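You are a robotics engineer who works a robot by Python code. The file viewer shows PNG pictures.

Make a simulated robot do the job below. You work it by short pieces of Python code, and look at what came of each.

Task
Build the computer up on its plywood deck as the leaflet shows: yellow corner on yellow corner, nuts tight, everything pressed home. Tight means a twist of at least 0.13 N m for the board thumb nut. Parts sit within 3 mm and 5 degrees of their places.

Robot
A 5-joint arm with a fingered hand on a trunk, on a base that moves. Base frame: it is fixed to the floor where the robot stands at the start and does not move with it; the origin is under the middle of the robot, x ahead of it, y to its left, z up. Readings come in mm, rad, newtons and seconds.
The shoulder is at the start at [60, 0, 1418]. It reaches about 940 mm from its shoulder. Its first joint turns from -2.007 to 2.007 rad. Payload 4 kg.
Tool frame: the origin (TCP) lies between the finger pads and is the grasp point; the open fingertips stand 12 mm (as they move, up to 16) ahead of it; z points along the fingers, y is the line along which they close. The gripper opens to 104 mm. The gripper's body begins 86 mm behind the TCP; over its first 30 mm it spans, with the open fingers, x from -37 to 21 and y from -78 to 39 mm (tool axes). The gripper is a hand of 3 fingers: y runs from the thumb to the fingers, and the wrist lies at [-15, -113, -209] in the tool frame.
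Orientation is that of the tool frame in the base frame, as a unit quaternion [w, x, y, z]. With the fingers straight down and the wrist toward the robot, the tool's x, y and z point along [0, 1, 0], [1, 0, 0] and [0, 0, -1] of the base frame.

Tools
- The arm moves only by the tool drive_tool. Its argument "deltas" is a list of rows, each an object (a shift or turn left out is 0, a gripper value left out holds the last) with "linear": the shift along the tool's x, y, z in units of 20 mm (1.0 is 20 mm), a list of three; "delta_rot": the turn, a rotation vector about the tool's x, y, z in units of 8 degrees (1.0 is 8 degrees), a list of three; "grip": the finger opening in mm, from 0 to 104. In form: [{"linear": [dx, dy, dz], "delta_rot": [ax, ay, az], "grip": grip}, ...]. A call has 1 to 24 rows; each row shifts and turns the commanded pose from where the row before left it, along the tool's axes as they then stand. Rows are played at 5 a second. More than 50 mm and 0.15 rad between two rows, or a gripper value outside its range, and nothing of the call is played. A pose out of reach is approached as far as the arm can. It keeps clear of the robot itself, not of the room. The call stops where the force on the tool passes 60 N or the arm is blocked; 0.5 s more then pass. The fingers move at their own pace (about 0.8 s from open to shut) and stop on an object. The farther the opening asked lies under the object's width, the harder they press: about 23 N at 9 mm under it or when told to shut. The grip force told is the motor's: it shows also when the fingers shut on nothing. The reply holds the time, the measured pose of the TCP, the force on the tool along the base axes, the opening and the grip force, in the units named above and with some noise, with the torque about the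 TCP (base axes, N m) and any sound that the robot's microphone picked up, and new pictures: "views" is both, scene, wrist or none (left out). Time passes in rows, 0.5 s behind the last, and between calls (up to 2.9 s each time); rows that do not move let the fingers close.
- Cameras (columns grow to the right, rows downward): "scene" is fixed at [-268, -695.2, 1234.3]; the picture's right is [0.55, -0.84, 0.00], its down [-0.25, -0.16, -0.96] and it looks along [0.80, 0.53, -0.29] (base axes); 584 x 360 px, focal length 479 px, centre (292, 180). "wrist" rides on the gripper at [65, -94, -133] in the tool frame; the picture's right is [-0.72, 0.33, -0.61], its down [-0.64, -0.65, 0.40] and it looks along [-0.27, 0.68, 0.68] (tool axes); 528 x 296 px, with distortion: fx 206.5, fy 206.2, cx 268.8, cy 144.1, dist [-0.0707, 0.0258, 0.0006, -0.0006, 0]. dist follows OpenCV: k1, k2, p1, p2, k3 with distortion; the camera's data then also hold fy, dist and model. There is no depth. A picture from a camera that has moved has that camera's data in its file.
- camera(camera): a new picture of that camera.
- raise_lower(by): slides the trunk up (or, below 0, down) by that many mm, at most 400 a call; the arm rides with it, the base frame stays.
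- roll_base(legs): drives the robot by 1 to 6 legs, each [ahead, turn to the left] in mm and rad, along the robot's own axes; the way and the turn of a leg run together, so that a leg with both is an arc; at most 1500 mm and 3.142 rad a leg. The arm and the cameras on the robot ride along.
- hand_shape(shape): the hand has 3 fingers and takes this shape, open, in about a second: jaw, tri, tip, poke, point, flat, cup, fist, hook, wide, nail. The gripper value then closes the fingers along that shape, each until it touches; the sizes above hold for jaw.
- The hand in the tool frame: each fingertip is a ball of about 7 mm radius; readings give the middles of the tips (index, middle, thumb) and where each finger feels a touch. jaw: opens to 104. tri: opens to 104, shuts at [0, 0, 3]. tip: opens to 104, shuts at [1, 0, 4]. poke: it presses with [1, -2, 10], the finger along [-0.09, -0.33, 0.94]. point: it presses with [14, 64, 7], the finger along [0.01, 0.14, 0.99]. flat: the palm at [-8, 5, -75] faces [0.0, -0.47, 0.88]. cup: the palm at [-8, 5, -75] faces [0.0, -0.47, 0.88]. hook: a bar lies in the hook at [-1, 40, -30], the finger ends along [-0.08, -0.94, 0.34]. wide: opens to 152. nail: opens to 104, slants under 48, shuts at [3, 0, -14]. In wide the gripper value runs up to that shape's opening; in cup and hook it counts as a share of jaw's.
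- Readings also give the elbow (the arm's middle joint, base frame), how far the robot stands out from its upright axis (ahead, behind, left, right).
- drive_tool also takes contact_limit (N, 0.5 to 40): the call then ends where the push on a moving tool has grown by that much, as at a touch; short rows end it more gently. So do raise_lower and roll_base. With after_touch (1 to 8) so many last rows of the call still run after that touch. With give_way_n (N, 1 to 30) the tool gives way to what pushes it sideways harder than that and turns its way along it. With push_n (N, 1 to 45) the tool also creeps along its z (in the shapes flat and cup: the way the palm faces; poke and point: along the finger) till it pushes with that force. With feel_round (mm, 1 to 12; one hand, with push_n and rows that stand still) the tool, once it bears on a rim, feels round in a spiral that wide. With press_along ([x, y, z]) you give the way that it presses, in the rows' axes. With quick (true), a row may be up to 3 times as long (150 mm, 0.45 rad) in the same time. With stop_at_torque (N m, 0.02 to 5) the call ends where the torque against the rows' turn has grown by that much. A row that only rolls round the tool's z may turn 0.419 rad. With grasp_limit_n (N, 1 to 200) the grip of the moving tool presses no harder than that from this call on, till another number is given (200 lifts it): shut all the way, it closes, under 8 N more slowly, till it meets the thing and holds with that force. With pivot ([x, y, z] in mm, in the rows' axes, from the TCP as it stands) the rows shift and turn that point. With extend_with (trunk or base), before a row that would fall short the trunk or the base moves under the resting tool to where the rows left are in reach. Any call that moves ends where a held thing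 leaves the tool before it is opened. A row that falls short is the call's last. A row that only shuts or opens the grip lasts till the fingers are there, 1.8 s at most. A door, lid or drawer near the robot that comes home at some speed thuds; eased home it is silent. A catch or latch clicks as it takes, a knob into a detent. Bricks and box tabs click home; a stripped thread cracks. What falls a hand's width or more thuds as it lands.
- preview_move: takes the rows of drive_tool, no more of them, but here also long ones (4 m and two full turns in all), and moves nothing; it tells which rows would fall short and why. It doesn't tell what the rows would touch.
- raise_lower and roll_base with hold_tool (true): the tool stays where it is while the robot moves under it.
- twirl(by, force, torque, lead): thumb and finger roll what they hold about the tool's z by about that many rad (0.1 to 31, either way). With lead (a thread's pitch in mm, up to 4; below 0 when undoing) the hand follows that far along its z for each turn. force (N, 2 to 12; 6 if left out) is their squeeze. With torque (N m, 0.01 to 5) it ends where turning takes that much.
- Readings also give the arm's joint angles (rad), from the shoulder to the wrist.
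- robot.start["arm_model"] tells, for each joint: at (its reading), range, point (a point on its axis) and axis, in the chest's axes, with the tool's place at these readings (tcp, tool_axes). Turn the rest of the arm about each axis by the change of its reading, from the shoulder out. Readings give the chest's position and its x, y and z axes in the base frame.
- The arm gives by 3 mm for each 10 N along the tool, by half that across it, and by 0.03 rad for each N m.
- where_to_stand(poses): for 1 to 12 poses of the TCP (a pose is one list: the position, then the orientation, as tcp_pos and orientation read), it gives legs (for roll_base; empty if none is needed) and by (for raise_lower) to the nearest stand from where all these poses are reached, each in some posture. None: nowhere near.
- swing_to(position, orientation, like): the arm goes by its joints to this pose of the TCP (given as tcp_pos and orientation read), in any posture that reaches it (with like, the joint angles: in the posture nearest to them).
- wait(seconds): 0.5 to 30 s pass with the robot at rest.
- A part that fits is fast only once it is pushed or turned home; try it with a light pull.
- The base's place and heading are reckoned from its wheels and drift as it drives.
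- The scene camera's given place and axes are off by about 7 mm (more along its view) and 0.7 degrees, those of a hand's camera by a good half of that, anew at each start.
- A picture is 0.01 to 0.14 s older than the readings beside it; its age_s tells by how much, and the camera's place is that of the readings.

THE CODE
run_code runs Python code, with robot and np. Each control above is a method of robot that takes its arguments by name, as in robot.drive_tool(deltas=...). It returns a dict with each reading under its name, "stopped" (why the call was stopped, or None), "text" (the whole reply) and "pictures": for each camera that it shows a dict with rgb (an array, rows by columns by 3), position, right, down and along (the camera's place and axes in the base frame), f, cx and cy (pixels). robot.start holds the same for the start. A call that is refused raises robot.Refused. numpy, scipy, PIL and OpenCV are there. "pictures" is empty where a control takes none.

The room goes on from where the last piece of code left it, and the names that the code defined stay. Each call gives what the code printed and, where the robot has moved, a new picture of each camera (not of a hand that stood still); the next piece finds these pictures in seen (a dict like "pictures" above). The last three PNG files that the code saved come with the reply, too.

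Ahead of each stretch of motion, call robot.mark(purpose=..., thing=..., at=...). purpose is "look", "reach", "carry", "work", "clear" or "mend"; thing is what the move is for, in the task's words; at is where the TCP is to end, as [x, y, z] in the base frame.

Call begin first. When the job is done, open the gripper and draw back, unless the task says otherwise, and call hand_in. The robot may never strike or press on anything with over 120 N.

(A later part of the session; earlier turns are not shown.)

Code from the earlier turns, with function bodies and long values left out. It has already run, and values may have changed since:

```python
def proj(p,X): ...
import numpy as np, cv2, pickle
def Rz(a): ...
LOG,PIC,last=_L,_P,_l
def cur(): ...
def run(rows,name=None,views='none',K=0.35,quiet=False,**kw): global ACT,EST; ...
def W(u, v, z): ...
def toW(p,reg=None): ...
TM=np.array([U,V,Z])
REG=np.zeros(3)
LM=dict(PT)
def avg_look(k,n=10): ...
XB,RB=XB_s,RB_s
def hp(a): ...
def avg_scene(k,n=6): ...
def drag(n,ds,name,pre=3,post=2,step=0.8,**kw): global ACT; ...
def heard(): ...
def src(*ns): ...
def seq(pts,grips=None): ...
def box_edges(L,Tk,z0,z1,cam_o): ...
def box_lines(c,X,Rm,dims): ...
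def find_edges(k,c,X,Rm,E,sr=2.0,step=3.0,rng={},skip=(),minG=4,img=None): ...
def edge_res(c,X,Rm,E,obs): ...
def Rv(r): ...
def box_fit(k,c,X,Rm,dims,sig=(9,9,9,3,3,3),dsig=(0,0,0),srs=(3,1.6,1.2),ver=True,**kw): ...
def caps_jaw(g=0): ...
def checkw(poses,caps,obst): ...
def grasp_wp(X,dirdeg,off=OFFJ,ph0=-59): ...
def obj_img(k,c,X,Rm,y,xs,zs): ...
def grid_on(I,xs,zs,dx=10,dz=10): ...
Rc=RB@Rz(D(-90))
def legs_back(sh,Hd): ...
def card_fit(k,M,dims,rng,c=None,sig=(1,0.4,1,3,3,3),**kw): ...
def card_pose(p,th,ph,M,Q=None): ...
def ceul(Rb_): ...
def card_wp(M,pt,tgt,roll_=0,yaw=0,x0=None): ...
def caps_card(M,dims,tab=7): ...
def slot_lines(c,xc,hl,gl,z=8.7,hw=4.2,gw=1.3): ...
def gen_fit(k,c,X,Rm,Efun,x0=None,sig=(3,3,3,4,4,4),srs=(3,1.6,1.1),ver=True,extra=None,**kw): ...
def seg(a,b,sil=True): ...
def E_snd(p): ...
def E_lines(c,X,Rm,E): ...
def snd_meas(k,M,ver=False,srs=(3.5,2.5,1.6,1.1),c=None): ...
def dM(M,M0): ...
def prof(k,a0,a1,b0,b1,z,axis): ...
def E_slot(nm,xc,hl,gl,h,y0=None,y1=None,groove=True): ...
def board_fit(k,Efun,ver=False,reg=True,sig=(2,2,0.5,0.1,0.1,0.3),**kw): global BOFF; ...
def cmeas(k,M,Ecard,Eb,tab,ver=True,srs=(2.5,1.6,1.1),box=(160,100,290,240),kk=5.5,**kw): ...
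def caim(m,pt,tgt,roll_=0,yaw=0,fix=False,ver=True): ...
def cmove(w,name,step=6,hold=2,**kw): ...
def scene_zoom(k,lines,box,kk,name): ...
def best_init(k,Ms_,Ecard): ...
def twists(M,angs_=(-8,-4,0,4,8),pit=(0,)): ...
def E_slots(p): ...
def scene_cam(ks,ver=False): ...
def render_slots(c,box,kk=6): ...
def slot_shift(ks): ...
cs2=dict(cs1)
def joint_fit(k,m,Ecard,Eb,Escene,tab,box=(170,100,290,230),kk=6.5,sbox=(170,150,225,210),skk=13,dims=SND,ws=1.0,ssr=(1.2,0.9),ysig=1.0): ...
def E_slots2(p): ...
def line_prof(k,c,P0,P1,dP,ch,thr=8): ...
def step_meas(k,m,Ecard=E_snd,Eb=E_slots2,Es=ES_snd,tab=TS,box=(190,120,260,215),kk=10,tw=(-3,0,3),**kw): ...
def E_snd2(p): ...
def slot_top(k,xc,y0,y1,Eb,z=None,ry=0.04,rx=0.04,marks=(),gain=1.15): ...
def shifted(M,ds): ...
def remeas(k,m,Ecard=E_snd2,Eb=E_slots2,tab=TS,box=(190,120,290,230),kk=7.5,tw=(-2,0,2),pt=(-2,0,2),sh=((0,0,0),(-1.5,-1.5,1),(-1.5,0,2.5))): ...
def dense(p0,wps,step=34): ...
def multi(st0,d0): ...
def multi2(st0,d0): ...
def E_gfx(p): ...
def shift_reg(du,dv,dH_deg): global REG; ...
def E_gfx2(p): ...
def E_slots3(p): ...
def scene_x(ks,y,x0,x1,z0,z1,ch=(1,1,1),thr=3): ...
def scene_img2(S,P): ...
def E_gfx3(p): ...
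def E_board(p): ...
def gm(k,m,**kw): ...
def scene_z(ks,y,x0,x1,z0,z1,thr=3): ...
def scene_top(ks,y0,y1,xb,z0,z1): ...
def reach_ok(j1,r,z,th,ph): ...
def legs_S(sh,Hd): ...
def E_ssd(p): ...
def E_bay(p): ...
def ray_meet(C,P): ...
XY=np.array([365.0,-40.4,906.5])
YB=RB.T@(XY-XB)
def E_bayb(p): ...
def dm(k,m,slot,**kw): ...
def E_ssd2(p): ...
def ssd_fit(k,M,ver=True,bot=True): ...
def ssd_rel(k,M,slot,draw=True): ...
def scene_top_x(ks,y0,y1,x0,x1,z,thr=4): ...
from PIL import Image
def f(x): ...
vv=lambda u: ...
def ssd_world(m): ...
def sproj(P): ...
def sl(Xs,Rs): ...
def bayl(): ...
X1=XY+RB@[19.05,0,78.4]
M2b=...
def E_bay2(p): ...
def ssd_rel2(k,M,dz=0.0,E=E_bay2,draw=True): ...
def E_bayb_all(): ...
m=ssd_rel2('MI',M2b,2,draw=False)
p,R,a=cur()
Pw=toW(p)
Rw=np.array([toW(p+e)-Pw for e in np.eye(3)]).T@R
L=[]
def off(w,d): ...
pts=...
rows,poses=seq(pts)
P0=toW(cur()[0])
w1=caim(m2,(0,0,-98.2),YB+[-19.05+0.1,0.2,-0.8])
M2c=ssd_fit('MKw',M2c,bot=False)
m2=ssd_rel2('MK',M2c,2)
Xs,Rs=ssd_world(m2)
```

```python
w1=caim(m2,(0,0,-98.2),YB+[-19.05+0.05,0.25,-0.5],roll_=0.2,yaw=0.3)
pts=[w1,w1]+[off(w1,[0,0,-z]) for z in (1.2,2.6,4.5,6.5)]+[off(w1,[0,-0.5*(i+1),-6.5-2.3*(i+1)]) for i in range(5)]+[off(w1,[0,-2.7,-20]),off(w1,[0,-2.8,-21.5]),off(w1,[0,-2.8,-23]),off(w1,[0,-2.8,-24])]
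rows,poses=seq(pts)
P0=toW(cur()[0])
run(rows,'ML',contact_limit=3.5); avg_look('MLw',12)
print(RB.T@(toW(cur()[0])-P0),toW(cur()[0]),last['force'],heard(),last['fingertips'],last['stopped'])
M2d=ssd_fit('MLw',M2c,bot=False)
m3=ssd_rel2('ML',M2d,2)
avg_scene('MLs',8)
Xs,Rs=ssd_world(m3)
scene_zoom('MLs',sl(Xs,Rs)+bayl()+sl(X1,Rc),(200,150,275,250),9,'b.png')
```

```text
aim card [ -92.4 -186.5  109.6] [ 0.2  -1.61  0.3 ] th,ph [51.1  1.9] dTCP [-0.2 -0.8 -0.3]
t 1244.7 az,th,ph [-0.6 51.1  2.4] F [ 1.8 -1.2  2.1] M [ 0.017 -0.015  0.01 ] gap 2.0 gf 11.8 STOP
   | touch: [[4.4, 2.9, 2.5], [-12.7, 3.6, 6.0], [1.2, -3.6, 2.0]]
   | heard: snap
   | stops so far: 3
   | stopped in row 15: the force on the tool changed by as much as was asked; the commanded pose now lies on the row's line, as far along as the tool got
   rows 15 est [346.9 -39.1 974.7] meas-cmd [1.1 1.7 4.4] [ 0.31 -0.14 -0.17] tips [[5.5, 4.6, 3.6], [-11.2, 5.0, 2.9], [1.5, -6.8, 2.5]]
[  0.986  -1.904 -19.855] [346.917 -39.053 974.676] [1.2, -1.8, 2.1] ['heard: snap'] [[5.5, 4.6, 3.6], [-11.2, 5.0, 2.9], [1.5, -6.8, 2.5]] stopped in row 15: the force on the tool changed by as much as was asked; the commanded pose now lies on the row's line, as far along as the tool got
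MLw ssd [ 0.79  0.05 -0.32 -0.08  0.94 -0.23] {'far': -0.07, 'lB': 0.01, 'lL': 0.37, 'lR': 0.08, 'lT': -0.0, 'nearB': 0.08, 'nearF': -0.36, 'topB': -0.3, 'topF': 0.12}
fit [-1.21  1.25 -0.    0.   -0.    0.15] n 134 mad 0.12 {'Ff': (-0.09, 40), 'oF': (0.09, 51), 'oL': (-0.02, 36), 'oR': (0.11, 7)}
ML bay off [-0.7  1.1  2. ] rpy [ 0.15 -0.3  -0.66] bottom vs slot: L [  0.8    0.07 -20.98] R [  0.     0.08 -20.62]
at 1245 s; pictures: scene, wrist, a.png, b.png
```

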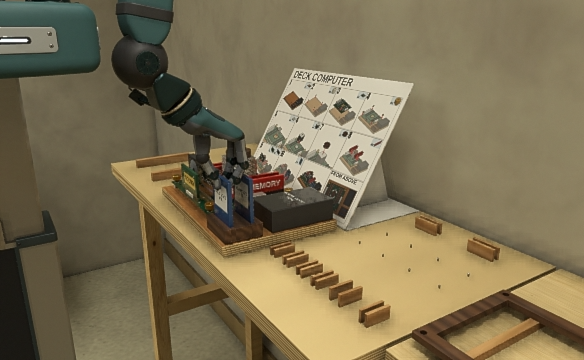

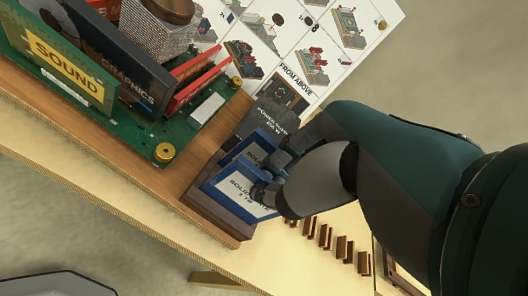

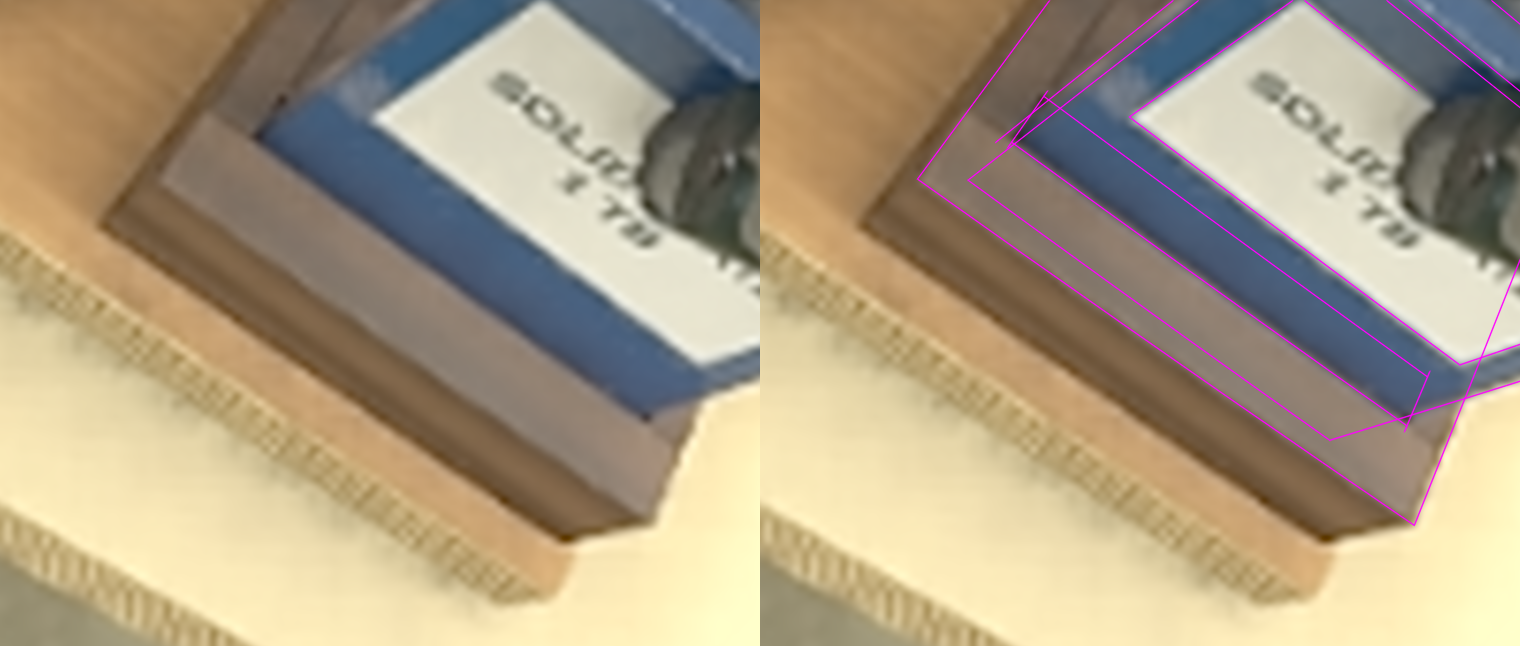

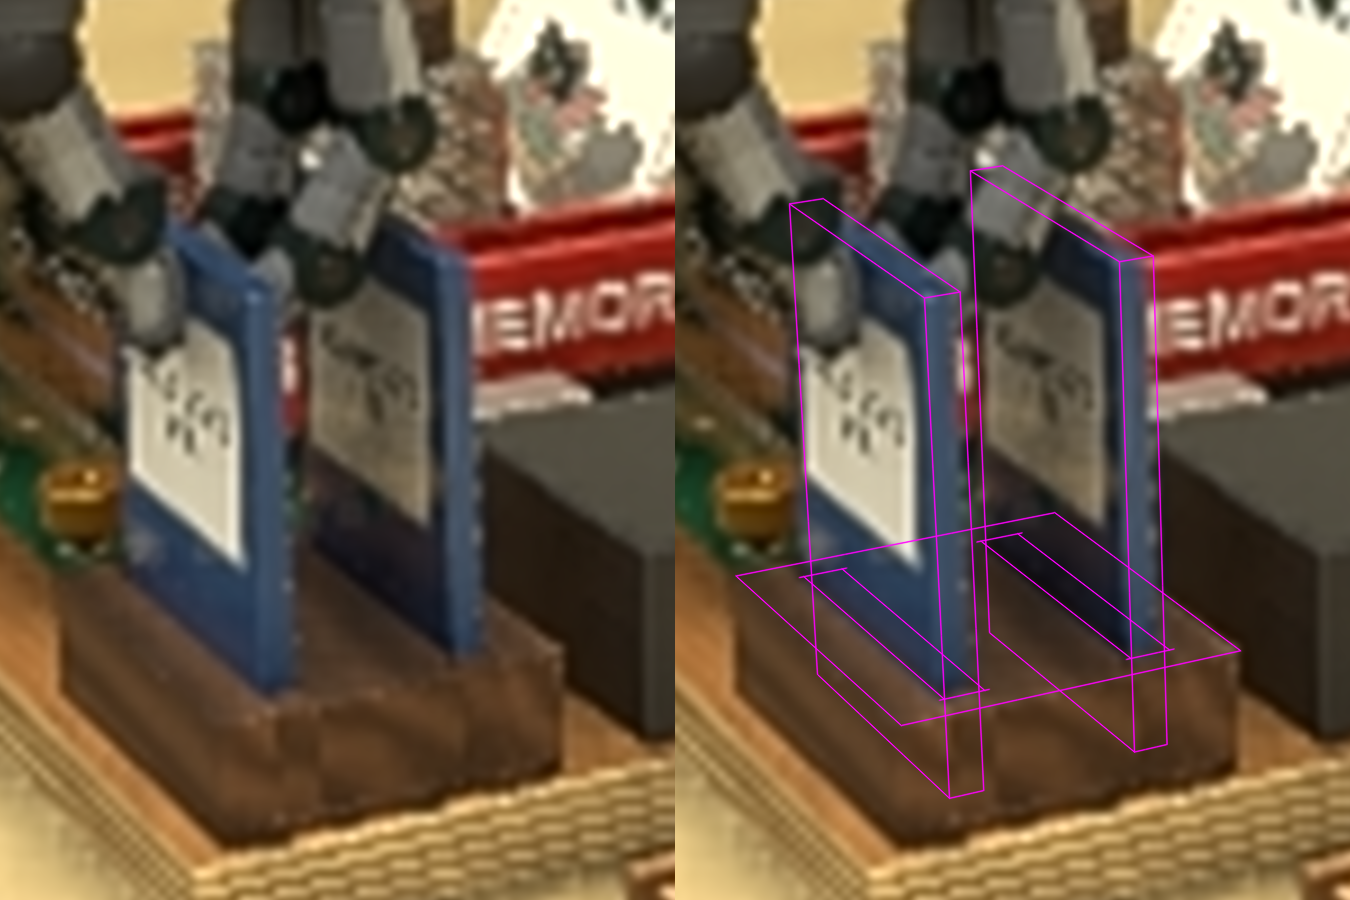

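```python
p0=toW(cur()[0])
robot.mark(purpose='work',thing='second solid state drive',at=[float(x) for x in cur()[0]])
drag(10,[],'MM',pre=4,post=2)
print(toW(cur()[0])-p0, last['force'], heard())
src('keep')
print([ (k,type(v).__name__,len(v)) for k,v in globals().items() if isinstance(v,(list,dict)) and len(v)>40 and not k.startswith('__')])
```

```text
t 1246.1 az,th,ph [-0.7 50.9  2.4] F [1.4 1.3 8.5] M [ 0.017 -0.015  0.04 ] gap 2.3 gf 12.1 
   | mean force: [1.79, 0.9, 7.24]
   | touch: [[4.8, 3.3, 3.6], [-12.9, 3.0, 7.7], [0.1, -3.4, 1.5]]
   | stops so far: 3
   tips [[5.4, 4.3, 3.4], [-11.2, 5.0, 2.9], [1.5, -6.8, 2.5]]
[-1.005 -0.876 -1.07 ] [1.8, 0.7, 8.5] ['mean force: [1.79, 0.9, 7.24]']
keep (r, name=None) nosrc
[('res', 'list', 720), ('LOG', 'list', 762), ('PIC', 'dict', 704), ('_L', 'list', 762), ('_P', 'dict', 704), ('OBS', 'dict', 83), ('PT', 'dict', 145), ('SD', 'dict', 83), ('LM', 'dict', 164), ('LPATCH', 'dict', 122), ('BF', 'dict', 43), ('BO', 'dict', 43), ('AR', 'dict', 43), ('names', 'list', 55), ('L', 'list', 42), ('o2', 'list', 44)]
at 1246 s; pictures: scene, wrist
```

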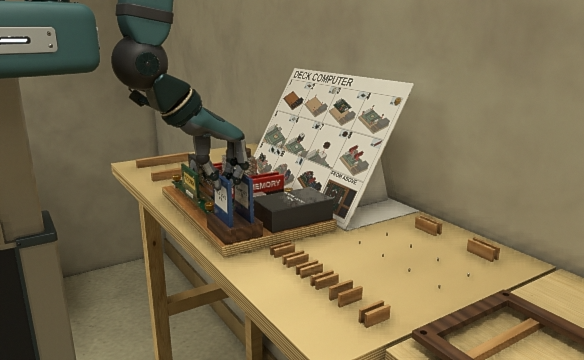

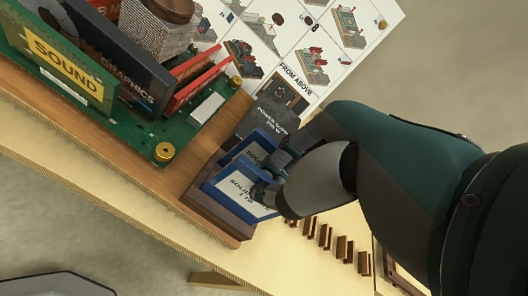

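```python
print(type(LOG[0]), LOG[0].keys() if isinstance(LOG[0],dict) else len(LOG[0]))
for i,r in enumerate(LOG):
    rr=r if isinstance(r,dict) else r[-1]
    try:
        mz=rr['moment'][2]
        if abs(mz)>=0.09 and rr.get('shape') in ('tip','nail','tri','jaw') and rr['tcp_pos'][2]<930:
            print(i,rr['time_s'],rr['shape'],np.round(rr['tcp_pos']),'M',rr['moment'],'F',rr['force'],'gap',rr['finger_gap'],'gf',rr['grip_force'],[l for l in rr['text'].split('\n') if l.startswith(('mean','stopped','heard','twirl','roll'))][:3])
    except Exception as e:
        pass
```

```text
<class 'dict'> dict_keys(['position', 'right', 'down', 'along', 'f', 'cx', 'cy', 'age_s', 'rgb', 'cam', 'name', 'tcp', 'R', 'tips', 'joints', 'base', 'stand'])
at 1246 s; pictures: none, as the robot has not moved
```

```python
import types
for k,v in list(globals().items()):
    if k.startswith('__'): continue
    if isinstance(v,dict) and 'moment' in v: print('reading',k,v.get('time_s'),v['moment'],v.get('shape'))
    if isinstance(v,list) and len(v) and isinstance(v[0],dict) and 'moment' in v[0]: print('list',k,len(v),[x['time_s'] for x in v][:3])
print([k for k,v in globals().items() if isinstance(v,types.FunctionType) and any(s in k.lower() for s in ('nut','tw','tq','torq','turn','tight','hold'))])
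print([l['name'] for l in LOG][::6])
```

```text
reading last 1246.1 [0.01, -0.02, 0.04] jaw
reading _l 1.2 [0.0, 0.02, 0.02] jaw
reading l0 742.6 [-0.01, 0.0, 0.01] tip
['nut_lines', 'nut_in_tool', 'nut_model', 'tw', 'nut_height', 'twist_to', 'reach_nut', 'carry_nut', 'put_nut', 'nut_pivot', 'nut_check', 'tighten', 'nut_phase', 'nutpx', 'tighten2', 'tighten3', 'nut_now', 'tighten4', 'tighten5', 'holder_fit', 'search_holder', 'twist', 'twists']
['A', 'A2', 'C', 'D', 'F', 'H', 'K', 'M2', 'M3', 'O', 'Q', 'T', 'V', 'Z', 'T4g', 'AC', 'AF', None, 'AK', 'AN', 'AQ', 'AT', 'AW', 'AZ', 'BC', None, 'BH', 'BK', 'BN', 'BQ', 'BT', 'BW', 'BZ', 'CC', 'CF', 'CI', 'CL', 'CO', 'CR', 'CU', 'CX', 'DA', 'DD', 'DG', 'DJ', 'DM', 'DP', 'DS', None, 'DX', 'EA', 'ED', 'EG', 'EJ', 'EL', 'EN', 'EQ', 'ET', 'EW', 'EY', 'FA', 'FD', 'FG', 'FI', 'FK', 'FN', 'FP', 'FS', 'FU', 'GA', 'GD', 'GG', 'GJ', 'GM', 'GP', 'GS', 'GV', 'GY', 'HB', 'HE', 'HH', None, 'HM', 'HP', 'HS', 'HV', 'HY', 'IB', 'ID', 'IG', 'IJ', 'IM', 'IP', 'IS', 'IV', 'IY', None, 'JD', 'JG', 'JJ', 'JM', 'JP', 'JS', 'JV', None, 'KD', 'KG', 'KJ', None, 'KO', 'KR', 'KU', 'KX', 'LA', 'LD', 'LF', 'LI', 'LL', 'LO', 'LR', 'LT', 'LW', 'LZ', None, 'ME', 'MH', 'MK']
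at 1246 s; pictures: none, as the robot has not moved
```

```python
for k,v in list(globals().items()):
    if k.startswith('__'): continue
    try:
        a_=np.array(v,float)
        if a_.ndim==1 and 3<=len(a_)<=40 and 0.1<=a_.max()<=0.3 and a_.min()>-0.06 and np.allclose(a_,a_.round(2)): print(k,a_)
    except Exception: pass
r=robot.camera(camera='wrist'); print([k for k in r]); print(r['text'][:600])
print({k:np.round(v,1) for k,v in LM.items() if k.startswith('s') and k.endswith('t')})
for l in LOG:
    if l['name'] and l['name'][0] in 'DEF' and len(l['name'])==2 and l['cam']=='wrist': print(l['name'],np.round(l['tcp']),np.round(l['base'],2) if np.ndim(l['base']) else l['base'],np.round(l['joints'],2)[-3:],np.round(l['tips'],0)[[0,2]].tolist())
```

```text
}
DA [589.  38. 913.] [-25.9   -2.5   -1.38] [ 0.   -0.28 -0.22] [[2.0, 19.0, 3.0], [-0.0, -21.0, 3.0]]
DB [590.  38. 909.] [-25.9   -2.5   -1.38] [ 0.   -0.28 -0.22] [[0.0, 12.0, 4.0], [-0.0, -15.0, 3.0]]
DC [587.  39. 911.] [-25.9   -2.5   -1.38] [ 0.   -0.5  -0.74] [[-1.0, 22.0, 4.0], [0.0, -21.0, 2.0]]
DD [588.  37. 910.] [-25.9   -2.5   -1.38] [ 0.   -0.27  0.05] [[1.0, 18.0, 4.0], [-0.0, -19.0, 3.0]]
DE [588.  38. 909.] [-25.9   -2.5   -1.38] [ 0.   -0.37 -0.52] [[-0.0, 19.0, 5.0], [0.0, -19.0, 3.0]]
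DF [588.  36. 909.] [-25.8   -2.5   -1.38] [ 0.   -0.27  0.1 ] [[0.0, 18.0, 4.0], [-1.0, -20.0, 3.0]]
DG [587.  40. 911.] [-25.8   -2.5   -1.38] [ 0.   -0.39 -0.56] [[0.0, 18.0, 4.0], [-1.0, -20.0, 3.0]]
DH [589.  39. 912.] [-25.9   -2.5   -1.38] [ 0.   -0.28  0.18] [[-0.0, 18.0, 4.0], [1.0, -18.0, 4.0]]
DI [586.  56. 910.] [-25.9   -2.5   -1.38] [ 0.   -0.35 -0.49] [[-0.0, 22.0, 4.0], [0.0, -21.0, 3.0]]
DJ [588.  57. 911.] [-25.8   -2.6   -1.38] [ 0.   -0.3  -0.32] [[0.0, 19.0, 5.0], [-6.0, -30.0, 3.0]]
DK [593.  65. 954.] [-25.8   -2.5   -1.38] [ 0.   -0.21 -0.13] [[1.0, 11.0, 3.0], [0.0, -13.0, 2.0]]
DL [558.  20. 911.] [-25.8   -2.5   -1.38] [ 0.   -0.49 -0.59] [[0.0, 21.0, 4.0], [0.0, -21.0, 3.0]]
DM [588.  43. 910.] [-25.9   -2.5   -1.38] [ 0.   -0.4  -0.56] [[1.0, 8.0, 3.0], [1.0, -17.0, 3.0]]
DN [586.  44. 910.] [-25.9   -2.5   -1.38] [ 0.   -0.41 -0.56] [[0.0, 18.0, 4.0], [0.0, -20.0, 3.0]]
DO [582.  45. 910.] [-25.9   -2.5   -1.38] [ 0.   -0.42 -0.55] [[1.0, 20.0, 3.0], [0.0, -20.0, 3.0]]
DP [581.  50. 909.] [-25.9   -2.5   -1.38] [ 0.   -0.36 -0.44] [[0.0, 20.0, 4.0], [0.0, -20.0, 3.0]]
DQ [586.  38. 911.] [-25.9   -2.5   -1.38] [ 0.   -0.28 -0.14] [[0.0, 20.0, 4.0], [-0.0, -21.0, 3.0]]
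DR [585.  42. 911.] [-25.9   -2.5   -1.38] [ 0.   -0.29 -0.14] [[0.0, 20.0, 4.0], [-0.0, -21.0, 3.0]]
DS [582.  41. 910.] [-25.9   -2.5   -1.38] [ 0.   -0.33  0.31] [[-0.0, 17.0, 3.0], [-0.0, -18.0, 3.0]]
DT [584.  42. 909.] [-25.9   -2.5   -1.38] [ 0.   -0.28 -0.14] [[-0.0, 17.0, 3.0], [-0.0, -18.0, 3.0]]
DU [583.  40. 910.] [-25.9   -2.5   -1.38] [ 0.   -0.33  0.31] [[1.0, 17.0, 4.0], [0.0, -19.0, 3.0]]
DV [584.  42. 929.] [-25.9   -2.5   -1.38] [ 0.   -0.27 -0.15] [[1.0, 17.0, 4.0], [0.0, -19.0, 3.0]]
DW [594. -18. 928.] [-14.5  -62.6   -1.39] [ 0.   -0.27 -0.15] [[1.0, 17.0, 4.0], [0.0, -19.0, 3.0]]
DX [584.  42. 921.] [-14.5  -62.4   -1.39] [ 0.   -0.28 -0.24] [[-0.0, 20.0, 3.0], [0.0, -22.0, 3.0]]
DY [585.  43. 911.] [-14.5  -62.4   -1.39] [ 0.   -0.28 -0.24] [[-0.0, 20.0, 3.0], [0.0, -22.0, 3.0]]
DZ [584.  36. 910.] [-14.5  -62.4   -1.39] [ 0.   -0.37  0.42] [[1.0, 15.0, 3.0], [1.0, -17.0, 3.0]]
EA [583.  42. 911.] [-14.5  -62.4   -1.39] [ 0.   -0.3  -0.31] [[0.0, 18.0, 4.0], [-1.0, -18.0, 3.0]]
EB [583.  41. 910.] [-14.5  -62.4   -1.39] [ 0.   -0.37  0.42] [[0.0, 16.0, 4.0], [-0.0, -18.0, 3.0]]
EC [584.  42. 909.] [-14.5  -62.4   -1.39] [ 0.   -0.31 -0.31] [[-0.0, 19.0, 4.0], [0.0, -18.0, 3.0]]
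ED [585.  43. 910.] [-14.5  -62.5   -1.39] [ 0.   -0.37  0.42] [[2.0, 14.0, 4.0], [-0.0, -18.0, 3.0]]
EE [584.  45. 910.] [-14.5  -62.4   -1.39] [ 0.   -0.3  -0.32] [[0.0, 20.0, 4.0], [1.0, -20.0, 3.0]]
EF [584.  46. 926.] [-14.5  -62.5   -1.39] [ 0.   -0.28  0.12] [[2.0, 2.0, 4.0], [-1.0, -9.0, 3.0]]
EG [590.  36. 922.] [-14.5  -62.4   -1.39] [ 0.   -0.3  -0.36] [[-0.0, 20.0, 4.0], [-0.0, -22.0, 4.0]]
EH [590.  36. 908.] [-14.5  -62.4   -1.39] [ 0.   -0.3  -0.31] [[-0.0, 20.0, 4.0], [-0.0, -22.0, 4.0]]
EI [588.  35. 920.] [-14.5  -62.5   -1.39] [ 0.   -0.29 -0.31] [[4.0, 4.0, 4.0], [0.0, -7.0, 2.0]]
EJ [ 443. -154. 1062.] [-14.5  -62.4   -1.39] [ 0.   -0.58  0.45] [[-0.0, 33.0, 5.0], [0.0, -34.0, 3.0]]
EK [ 388.  226. 1060.] [438.3  688.9   -2.86] [ 0.   -0.57  0.46] [[-0.0, 33.0, 5.0], [0.0, -34.0, 3.0]]
EL [ 394.  225. 1061.] [435.6  686.9   -2.85] [ 0.   -0.57  0.46] [[-0.0, 33.0, 5.0], [0.0, -34.0, 3.0]]
EM [ 880.  373. 1062.] [807.5  839.4   -2.59] [ 0.   -0.57  0.46] [[-0.0, 33.0, 5.0], [0.0, -34.0, 3.0]]
EN [698. 124. 936.] [807.5  839.4   -2.59] [ 0.   -0.12  0.36] [[-0.0, 33.0, 5.0], [0.0, -34.0, 3.0]]
EO [694. 123. 879.] [807.5  839.4   -2.59] [ 0.   -0.12  0.36] [[-0.0, 31.0, 4.0], [-0.0, -32.0, 3.0]]
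EP [694. 123. 878.] [807.5  839.4   -2.59] [ 0.   -0.13  0.36] [[-0.0, 24.0, 4.0], [0.0, -26.0, 3.0]]
EQ [695. 123. 957.] [807.5  839.4   -2.59] [ 0.   -0.1   0.36] [[-0.0, 24.0, 4.0], [0.0, -26.0, 3.0]]
ER [531.  22. 957.] [639.5  740.    -2.59] [ 0.   -0.1   0.35] [[-0.0, 24.0, 4.0], [-0.0, -27.0, 3.0]]
ES [497. -38. 914.] [639.7  740.1   -2.59] [0.   0.13 0.35] [[-0.0, 24.0, 4.0], [-0.0, -27.0, 3.0]]
ET [498. -40. 910.] [639.6  740.1   -2.59] [0.   0.12 0.37] [[-0.0, 24.0, 4.0], [-1.0, -26.0, 3.0]]
EU [498. -41. 911.] [639.6  740.1   -2.59] [0.   0.13 0.37] [[-1.0, 18.0, 3.0], [-0.0, -21.0, 2.0]]
EV [497. -38. 916.] [639.7  740.1   -2.59] [0.   0.11 0.37] [[-1.0, 18.0, 3.0], [-0.0, -21.0, 2.0]]
EW [498. -40. 913.] [639.7  740.1   -2.59] [0.   0.12 0.37] [[1.0, 12.0, 2.0], [1.0, -14.0, 2.0]]
EX [496. -41. 914.] [639.6  740.1   -2.59] [0.   0.13 0.37] [[1.0, 8.0, 4.0], [1.0, -9.0, 3.0]]
EY [508.  34. 959.] [639.7  740.1   -2.59] [ 0.   -0.13  0.26] [[1.0, 11.0, 4.0], [1.0, -11.0, 3.0]]
EY [508.  34. 959.] [639.7  740.1   -2.59] [ 0.   -0.13  0.26] [[1.0, 11.0, 4.0], [1.0, -11.0, 3.0]]
EZ [ 784.  298. 1041.] [639.6  740.1   -2.59] [ 0.   -0.62 -0.56] [[1.0, 43.0, 4.0], [0.0, -44.0, 4.0]]
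FA [ 611.  -22. 1041.] [163.   94.6  -1.6] [ 0.   -0.62 -0.56] [[1.0, 43.0, 4.0], [0.0, -44.0, 4.0]]
FB [772. 245. 948.] [163.    94.6   -1.59] [ 0.   -0.26 -0.5 ] [[1.0, 43.0, 4.0], [0.0, -44.0, 4.0]]
FC [772. 245. 912.] [163.    94.6   -1.59] [ 0.   -0.27 -0.48] [[1.0, 40.0, 4.0], [-0.0, -42.0, 2.0]]
FD [772. 245. 912.] [163.    94.6   -1.59] [ 0.   -0.27 -0.48] [[0.0, 30.0, 4.0], [-1.0, -34.0, 3.0]]
FE [ 736.  231. 1003.] [163.    94.6   -1.59] [ 0.   -0.29 -0.48] [[0.0, 30.0, 4.0], [-1.0, -34.0, 3.0]]
FF [503. -35. 981.] [176.3 391.8  -1.6] [ 0.   -0.6  -0.48] [[0.0, 30.0, 4.0], [-1.0, -34.0, 3.0]]
FG [506. -34. 969.] [176.3 391.8  -1.6] [ 0.   -0.59 -0.48] [[0.0, 30.0, 4.0], [0.0, -35.0, 3.0]]
FH [506. -34. 956.] [176.3 391.8  -1.6] [ 0.   -0.61 -0.48] [[-0.0, 27.0, 3.0], [-0.0, -31.0, 3.0]]
FH [506. -34. 956.] [176.3 391.8  -1.6] [ 0.   -0.61 -0.48] [[-0.0, 27.0, 3.0], [-0.0, -31.0, 3.0]]
FI [506. -34. 956.] [176.3 391.8  -1.6] [ 0.   -0.61 -0.48] [[-0.0, 27.0, 4.0], [-0.0, -31.0, 3.0]]
FI [506. -34. 956.] [176.3 391.8  -1.6] [ 0.   -0.61 -0.48] [[-0.0, 27.0, 4.0], [-0.0, -31.0, 3.0]]
FJ [567. 165. 902.] [176.3 391.8  -1.6] [ 0.   -0.78 -0.  ] [[0.0, 42.0, 4.0], [-0.0, -42.0, 3.0]]
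FK [567. 166. 873.] [176.3 391.8  -1.6] [ 0.  -0.8 -0. ] [[0.0, 39.0, 4.0], [1.0, -40.0, 2.0]]
FL [568. 166. 873.] [176.3 391.8  -1.6] [ 0.  -0.8  0. ] [[0.0, 30.0, 4.0], [0.0, -33.0, 3.0]]
FM [503. -30. 998.] [176.3 391.8  -1.6] [ 0.   -0.47  0.01] [[0.0, 27.0, 4.0], [0.0, -33.0, 3.0]]
FN [505. -36. 984.] [176.3 391.8  -1.6] [ 0.   -0.38  0.  ] [[0.0, 27.0, 4.0], [1.0, -34.0, 4.0]]
FO [505. -36. 977.] [176.3 391.8  -1.6] [ 0.   -0.39  0.01] [[0.0, 27.0, 4.0], [-1.0, -34.0, 2.0]]
FO [505. -36. 977.] [176.3 391.8  -1.6] [ 0.   -0.39  0.01] [[0.0, 27.0, 4.0], [-1.0, -34.0, 2.0]]
FP [504. -33. 992.] [176.3 391.8  -1.6] [ 0.   -0.46 -0.  ] [[1.0, 11.0, 4.0], [-0.0, -12.0, 3.0]]
FQ [504. -34. 990.] [176.3 391.8  -1.6] [ 0.   -0.48 -0.  ] [[1.0, 11.0, 4.0], [-0.0, -12.0, 3.0]]
FR [ 601.  320. 1015.] [176.3 391.8  -1.6] [ 0.   -0.6   0.01] [[0.0, 47.0, 4.0], [-0.0, -48.0, 3.0]]
FS [ 601.  320. 1015.] [176.3 391.8  -1.6] [ 0.   -0.6   0.01] [[6.0, 81.0, -12.0], [-1.0, -82.0, -14.0]]
FT [ 308. -249.  925.] [171.5  356.3   -1.97] [ 0.   -0.71  0.81] [[1.0, 18.0, 3.0], [0.0, -19.0, 3.0]]
FU [ 305. -251.  894.] [171.5  356.3   -1.97] [ 0.   -0.76  0.82] [[1.0, 18.0, 3.0], [0.0, -19.0, 3.0]]
FV [ 305. -249.  895.] [171.5  356.3   -1.97] [ 0.   -0.76  0.82] [[3.0, 8.0, 4.0], [0.0, -8.0, 3.0]]
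FW [ 305. -250.  954.] [171.5  356.3   -1.97] [ 0.   -0.71  0.82] [[3.0, 8.0, 4.0], [0.0, -8.0, 3.0]]
at 1246 s; pictures: none, as the robot has not moved
```

```python
for k,v in list(globals().items()):
    if k.startswith('__') or not isinstance(v,(list,tuple,np.ndarray)): continue
    try:
        a_=np.array(v,float)
        if a_.ndim==1 and 3<=len(a_)<=40 and 0.1<=a_.max()<=0.3 and a_.min()>-0.06 and np.allclose(a_,a_.round(2)): print(k,a_)
    except Exception: pass
r=robot.camera(camera='wrist'); print([k for k in r]); print(r['text'][:300])
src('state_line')
```

```text
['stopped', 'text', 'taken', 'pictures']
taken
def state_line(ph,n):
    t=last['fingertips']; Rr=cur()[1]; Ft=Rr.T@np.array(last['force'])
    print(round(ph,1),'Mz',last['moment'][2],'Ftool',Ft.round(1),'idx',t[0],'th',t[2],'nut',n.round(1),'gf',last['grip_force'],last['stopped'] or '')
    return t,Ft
at 1246 s; pictures: none, as the robot has not moved
```

```python
p,R,a=cur(); P0=toW(p); th0,ph0=np.rad2deg(a[1]),np.rad2deg(a[2])
q=lambda du,dz: (W(P0[0]+du,P0[1],P0[2]+dz),th0,ph0)
pts=[q(0,1.5),q(-0.5,1.5),q(-1.5,10),q(-2,26),q(-2,50),q(0,80),q(2,108),q(3,128),q(3,136)]
rows,poses=seq(pts,[14,14,14,14,30,55,70,70,70])
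t_=robot.preview_move(deltas=rows)['text']; print(t_[:300])
assert t_.startswith('every row')
robot.mark(purpose='clear',thing='second solid state drive',at=[float(x) for x in pts[-1][0]])
run(rows,'MN'); avg_look('MNw',12); avg_scene('MNs',12)
print(heard(),last['force'],last['fingertips'],last.get('touch'))
Image.fromarray(PIC['MNw']['rgb']).resize((1584,888),Image.LANCZOS).save('w.png')
X2=XY+RB@[-19.05,0,78.4]
scene_zoom('MNs',sl(X2,Rc)+bayl()+sl(X1,Rc),(150,130,345,265),4,'b.png')
```

```text
every row is in reach
fingertips at the last pose, as now bent (base frame): [[330.0, -160.0, 1104.0], [325.0, -175.0, 1103.0], [319.0, -159.0, 1104.0]]
t 1248.4 az,th,ph [-0.7 50.9  2.4] F [-0.2 -0.4  0.4] M [ 0.022 -0.001  0.   ] gap 70.6 gf 0.0 
   | stops so far: 3
   rows 9 est [ 349.4  -39.9 1108.4] meas-cmd [ 1.3  0.2 -3.5] [ 0.03 -0.    0.16] tips [[6.0, 41.8, 3.6], [-11.2, 42.5, 4.7], [0.2, -43.6, 3.6]]
[] [-0.3, -0.3, 0.4] [[6.0, 41.8, 3.6], [-11.2, 42.5, 4.7], [0.2, -43.6, 3.6]] None
at 1248 s; pictures: scene, wrist, w.png, b.png
```

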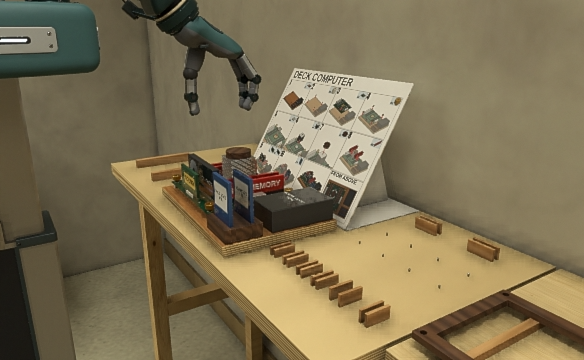

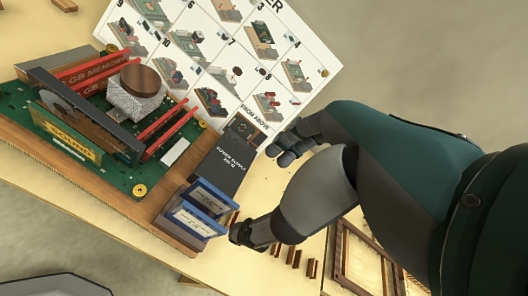

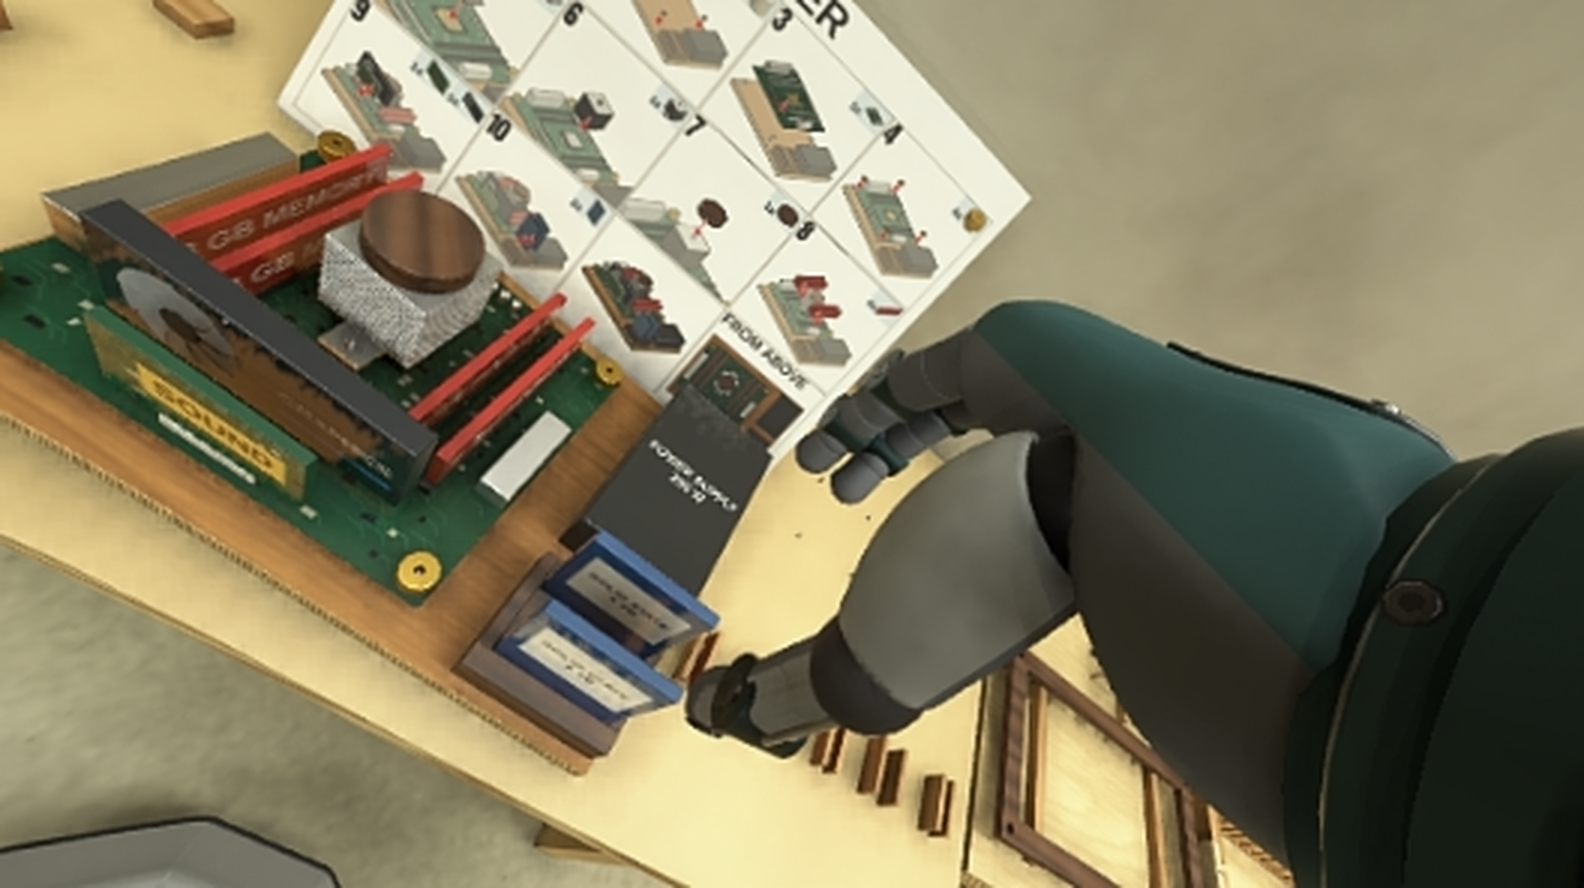

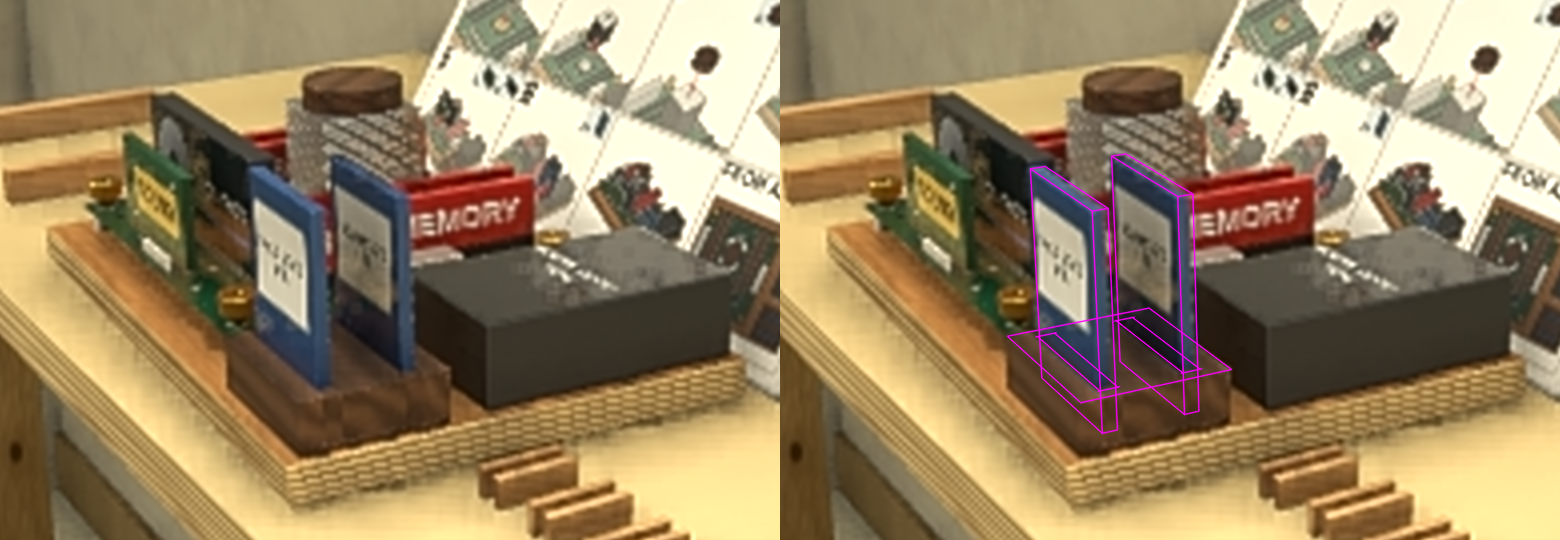

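```python
im=Image.fromarray(PIC['MBw']['rgb']).crop((20,0,330,260)).resize((1550,1300),Image.LANCZOS).rotate(42,resample=Image.BICUBIC,fillcolor=(255,255,255)); im.save('a.png')
im=Image.fromarray(PIC['MNw']['rgb']).crop((0,20,270,270)).resize((1350,1250),Image.LANCZOS).rotate(35,resample=Image.BICUBIC,fillcolor=(255,255,255)); im.save('b.png')
```

```text
at 1248 s; pictures: a.png, b.png
```

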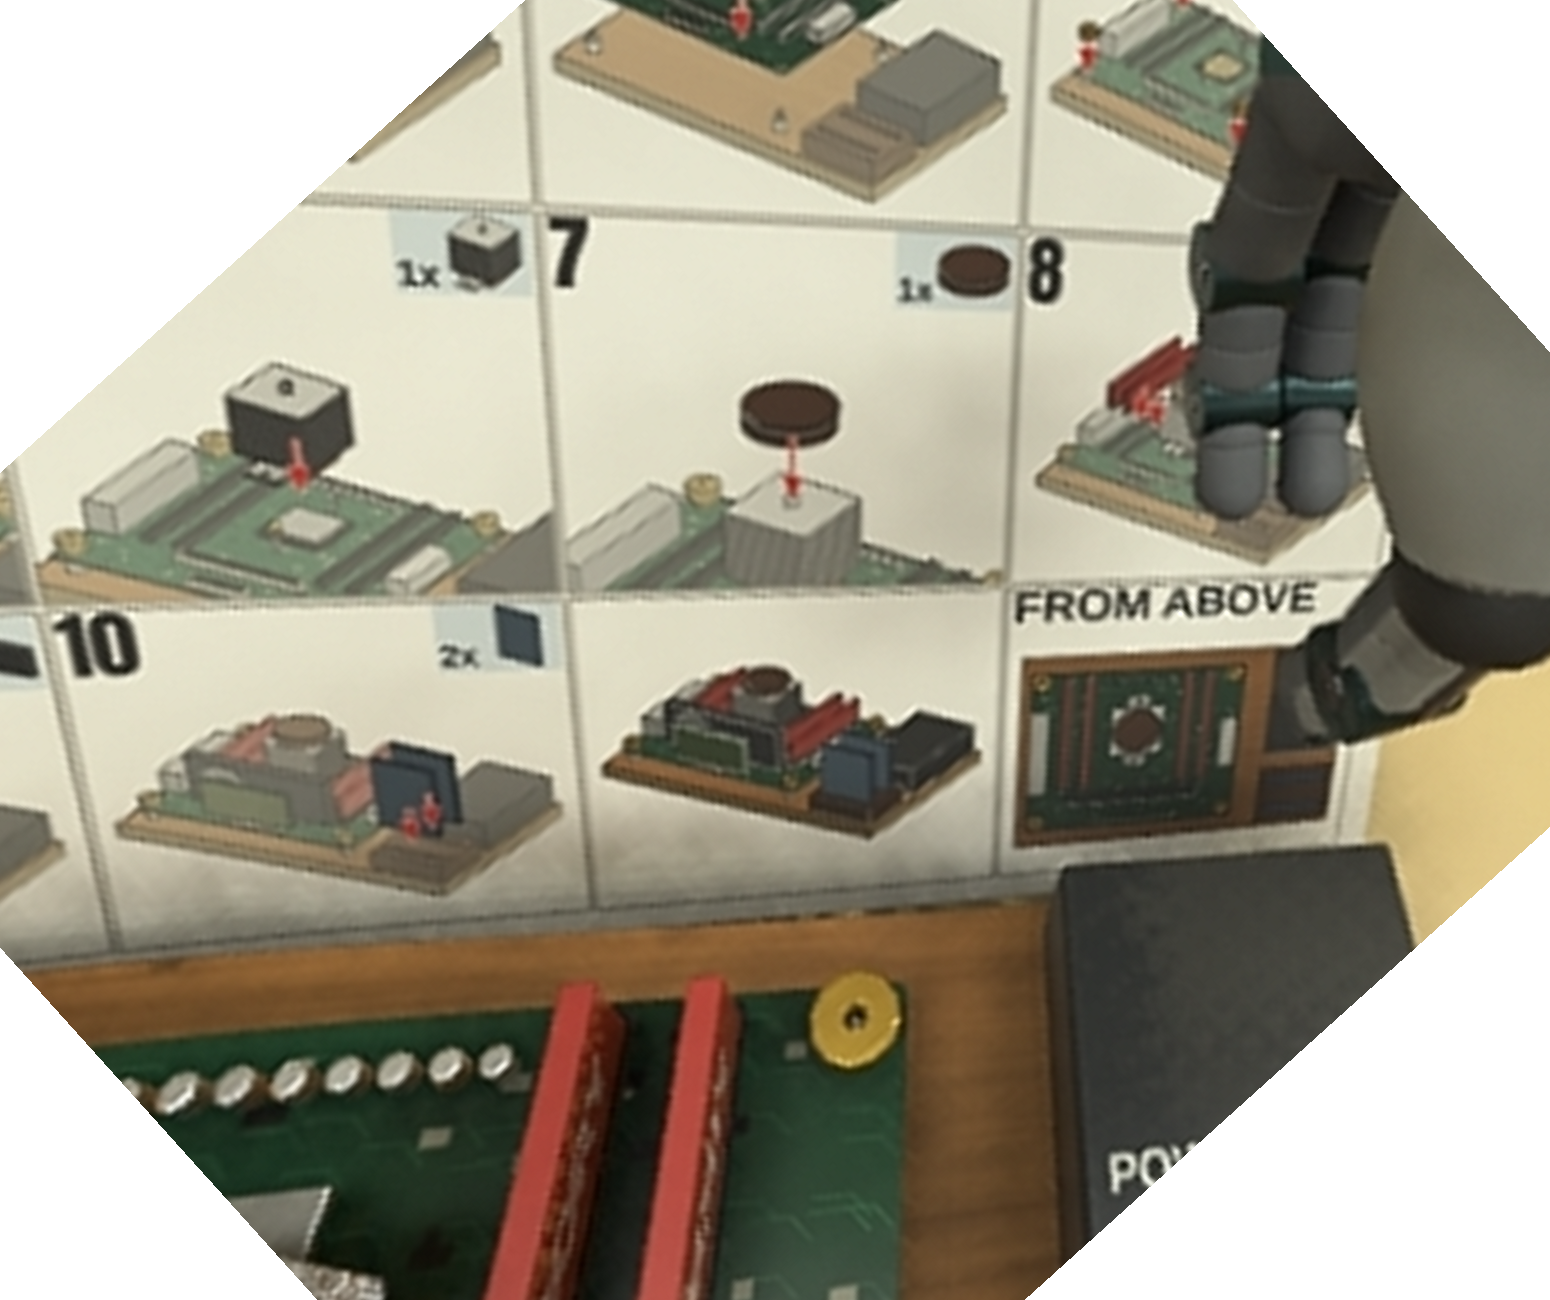

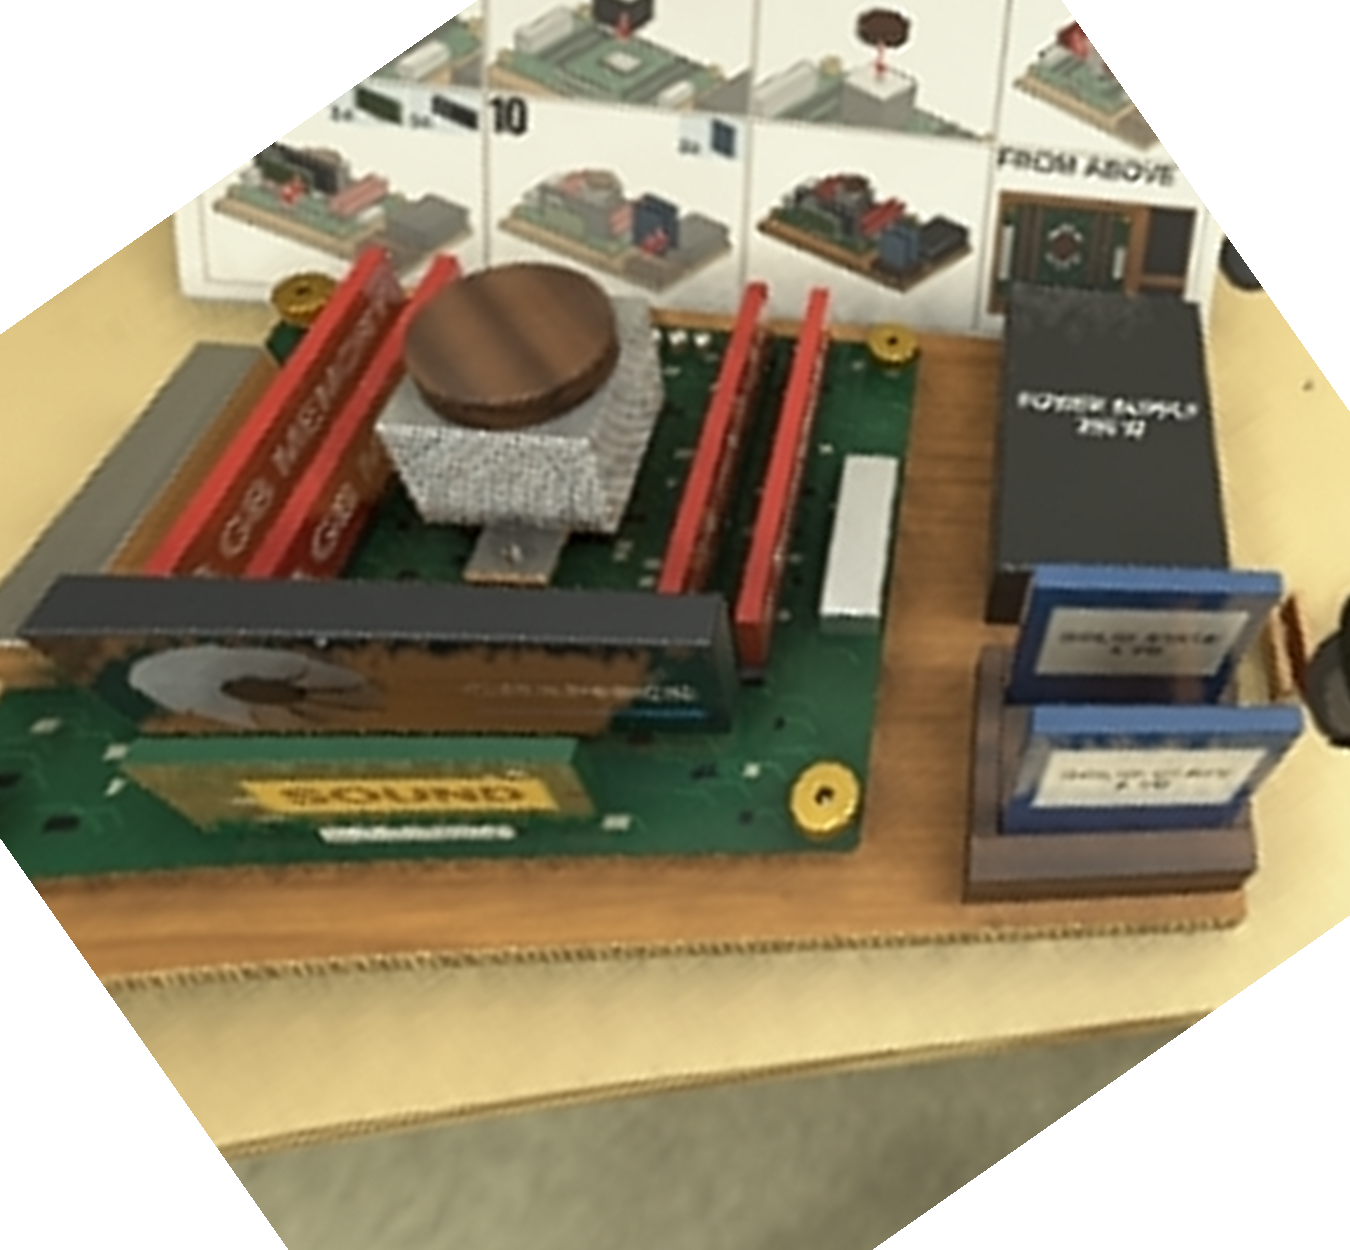

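Request:
hand_in()

```text
Handed in.
```

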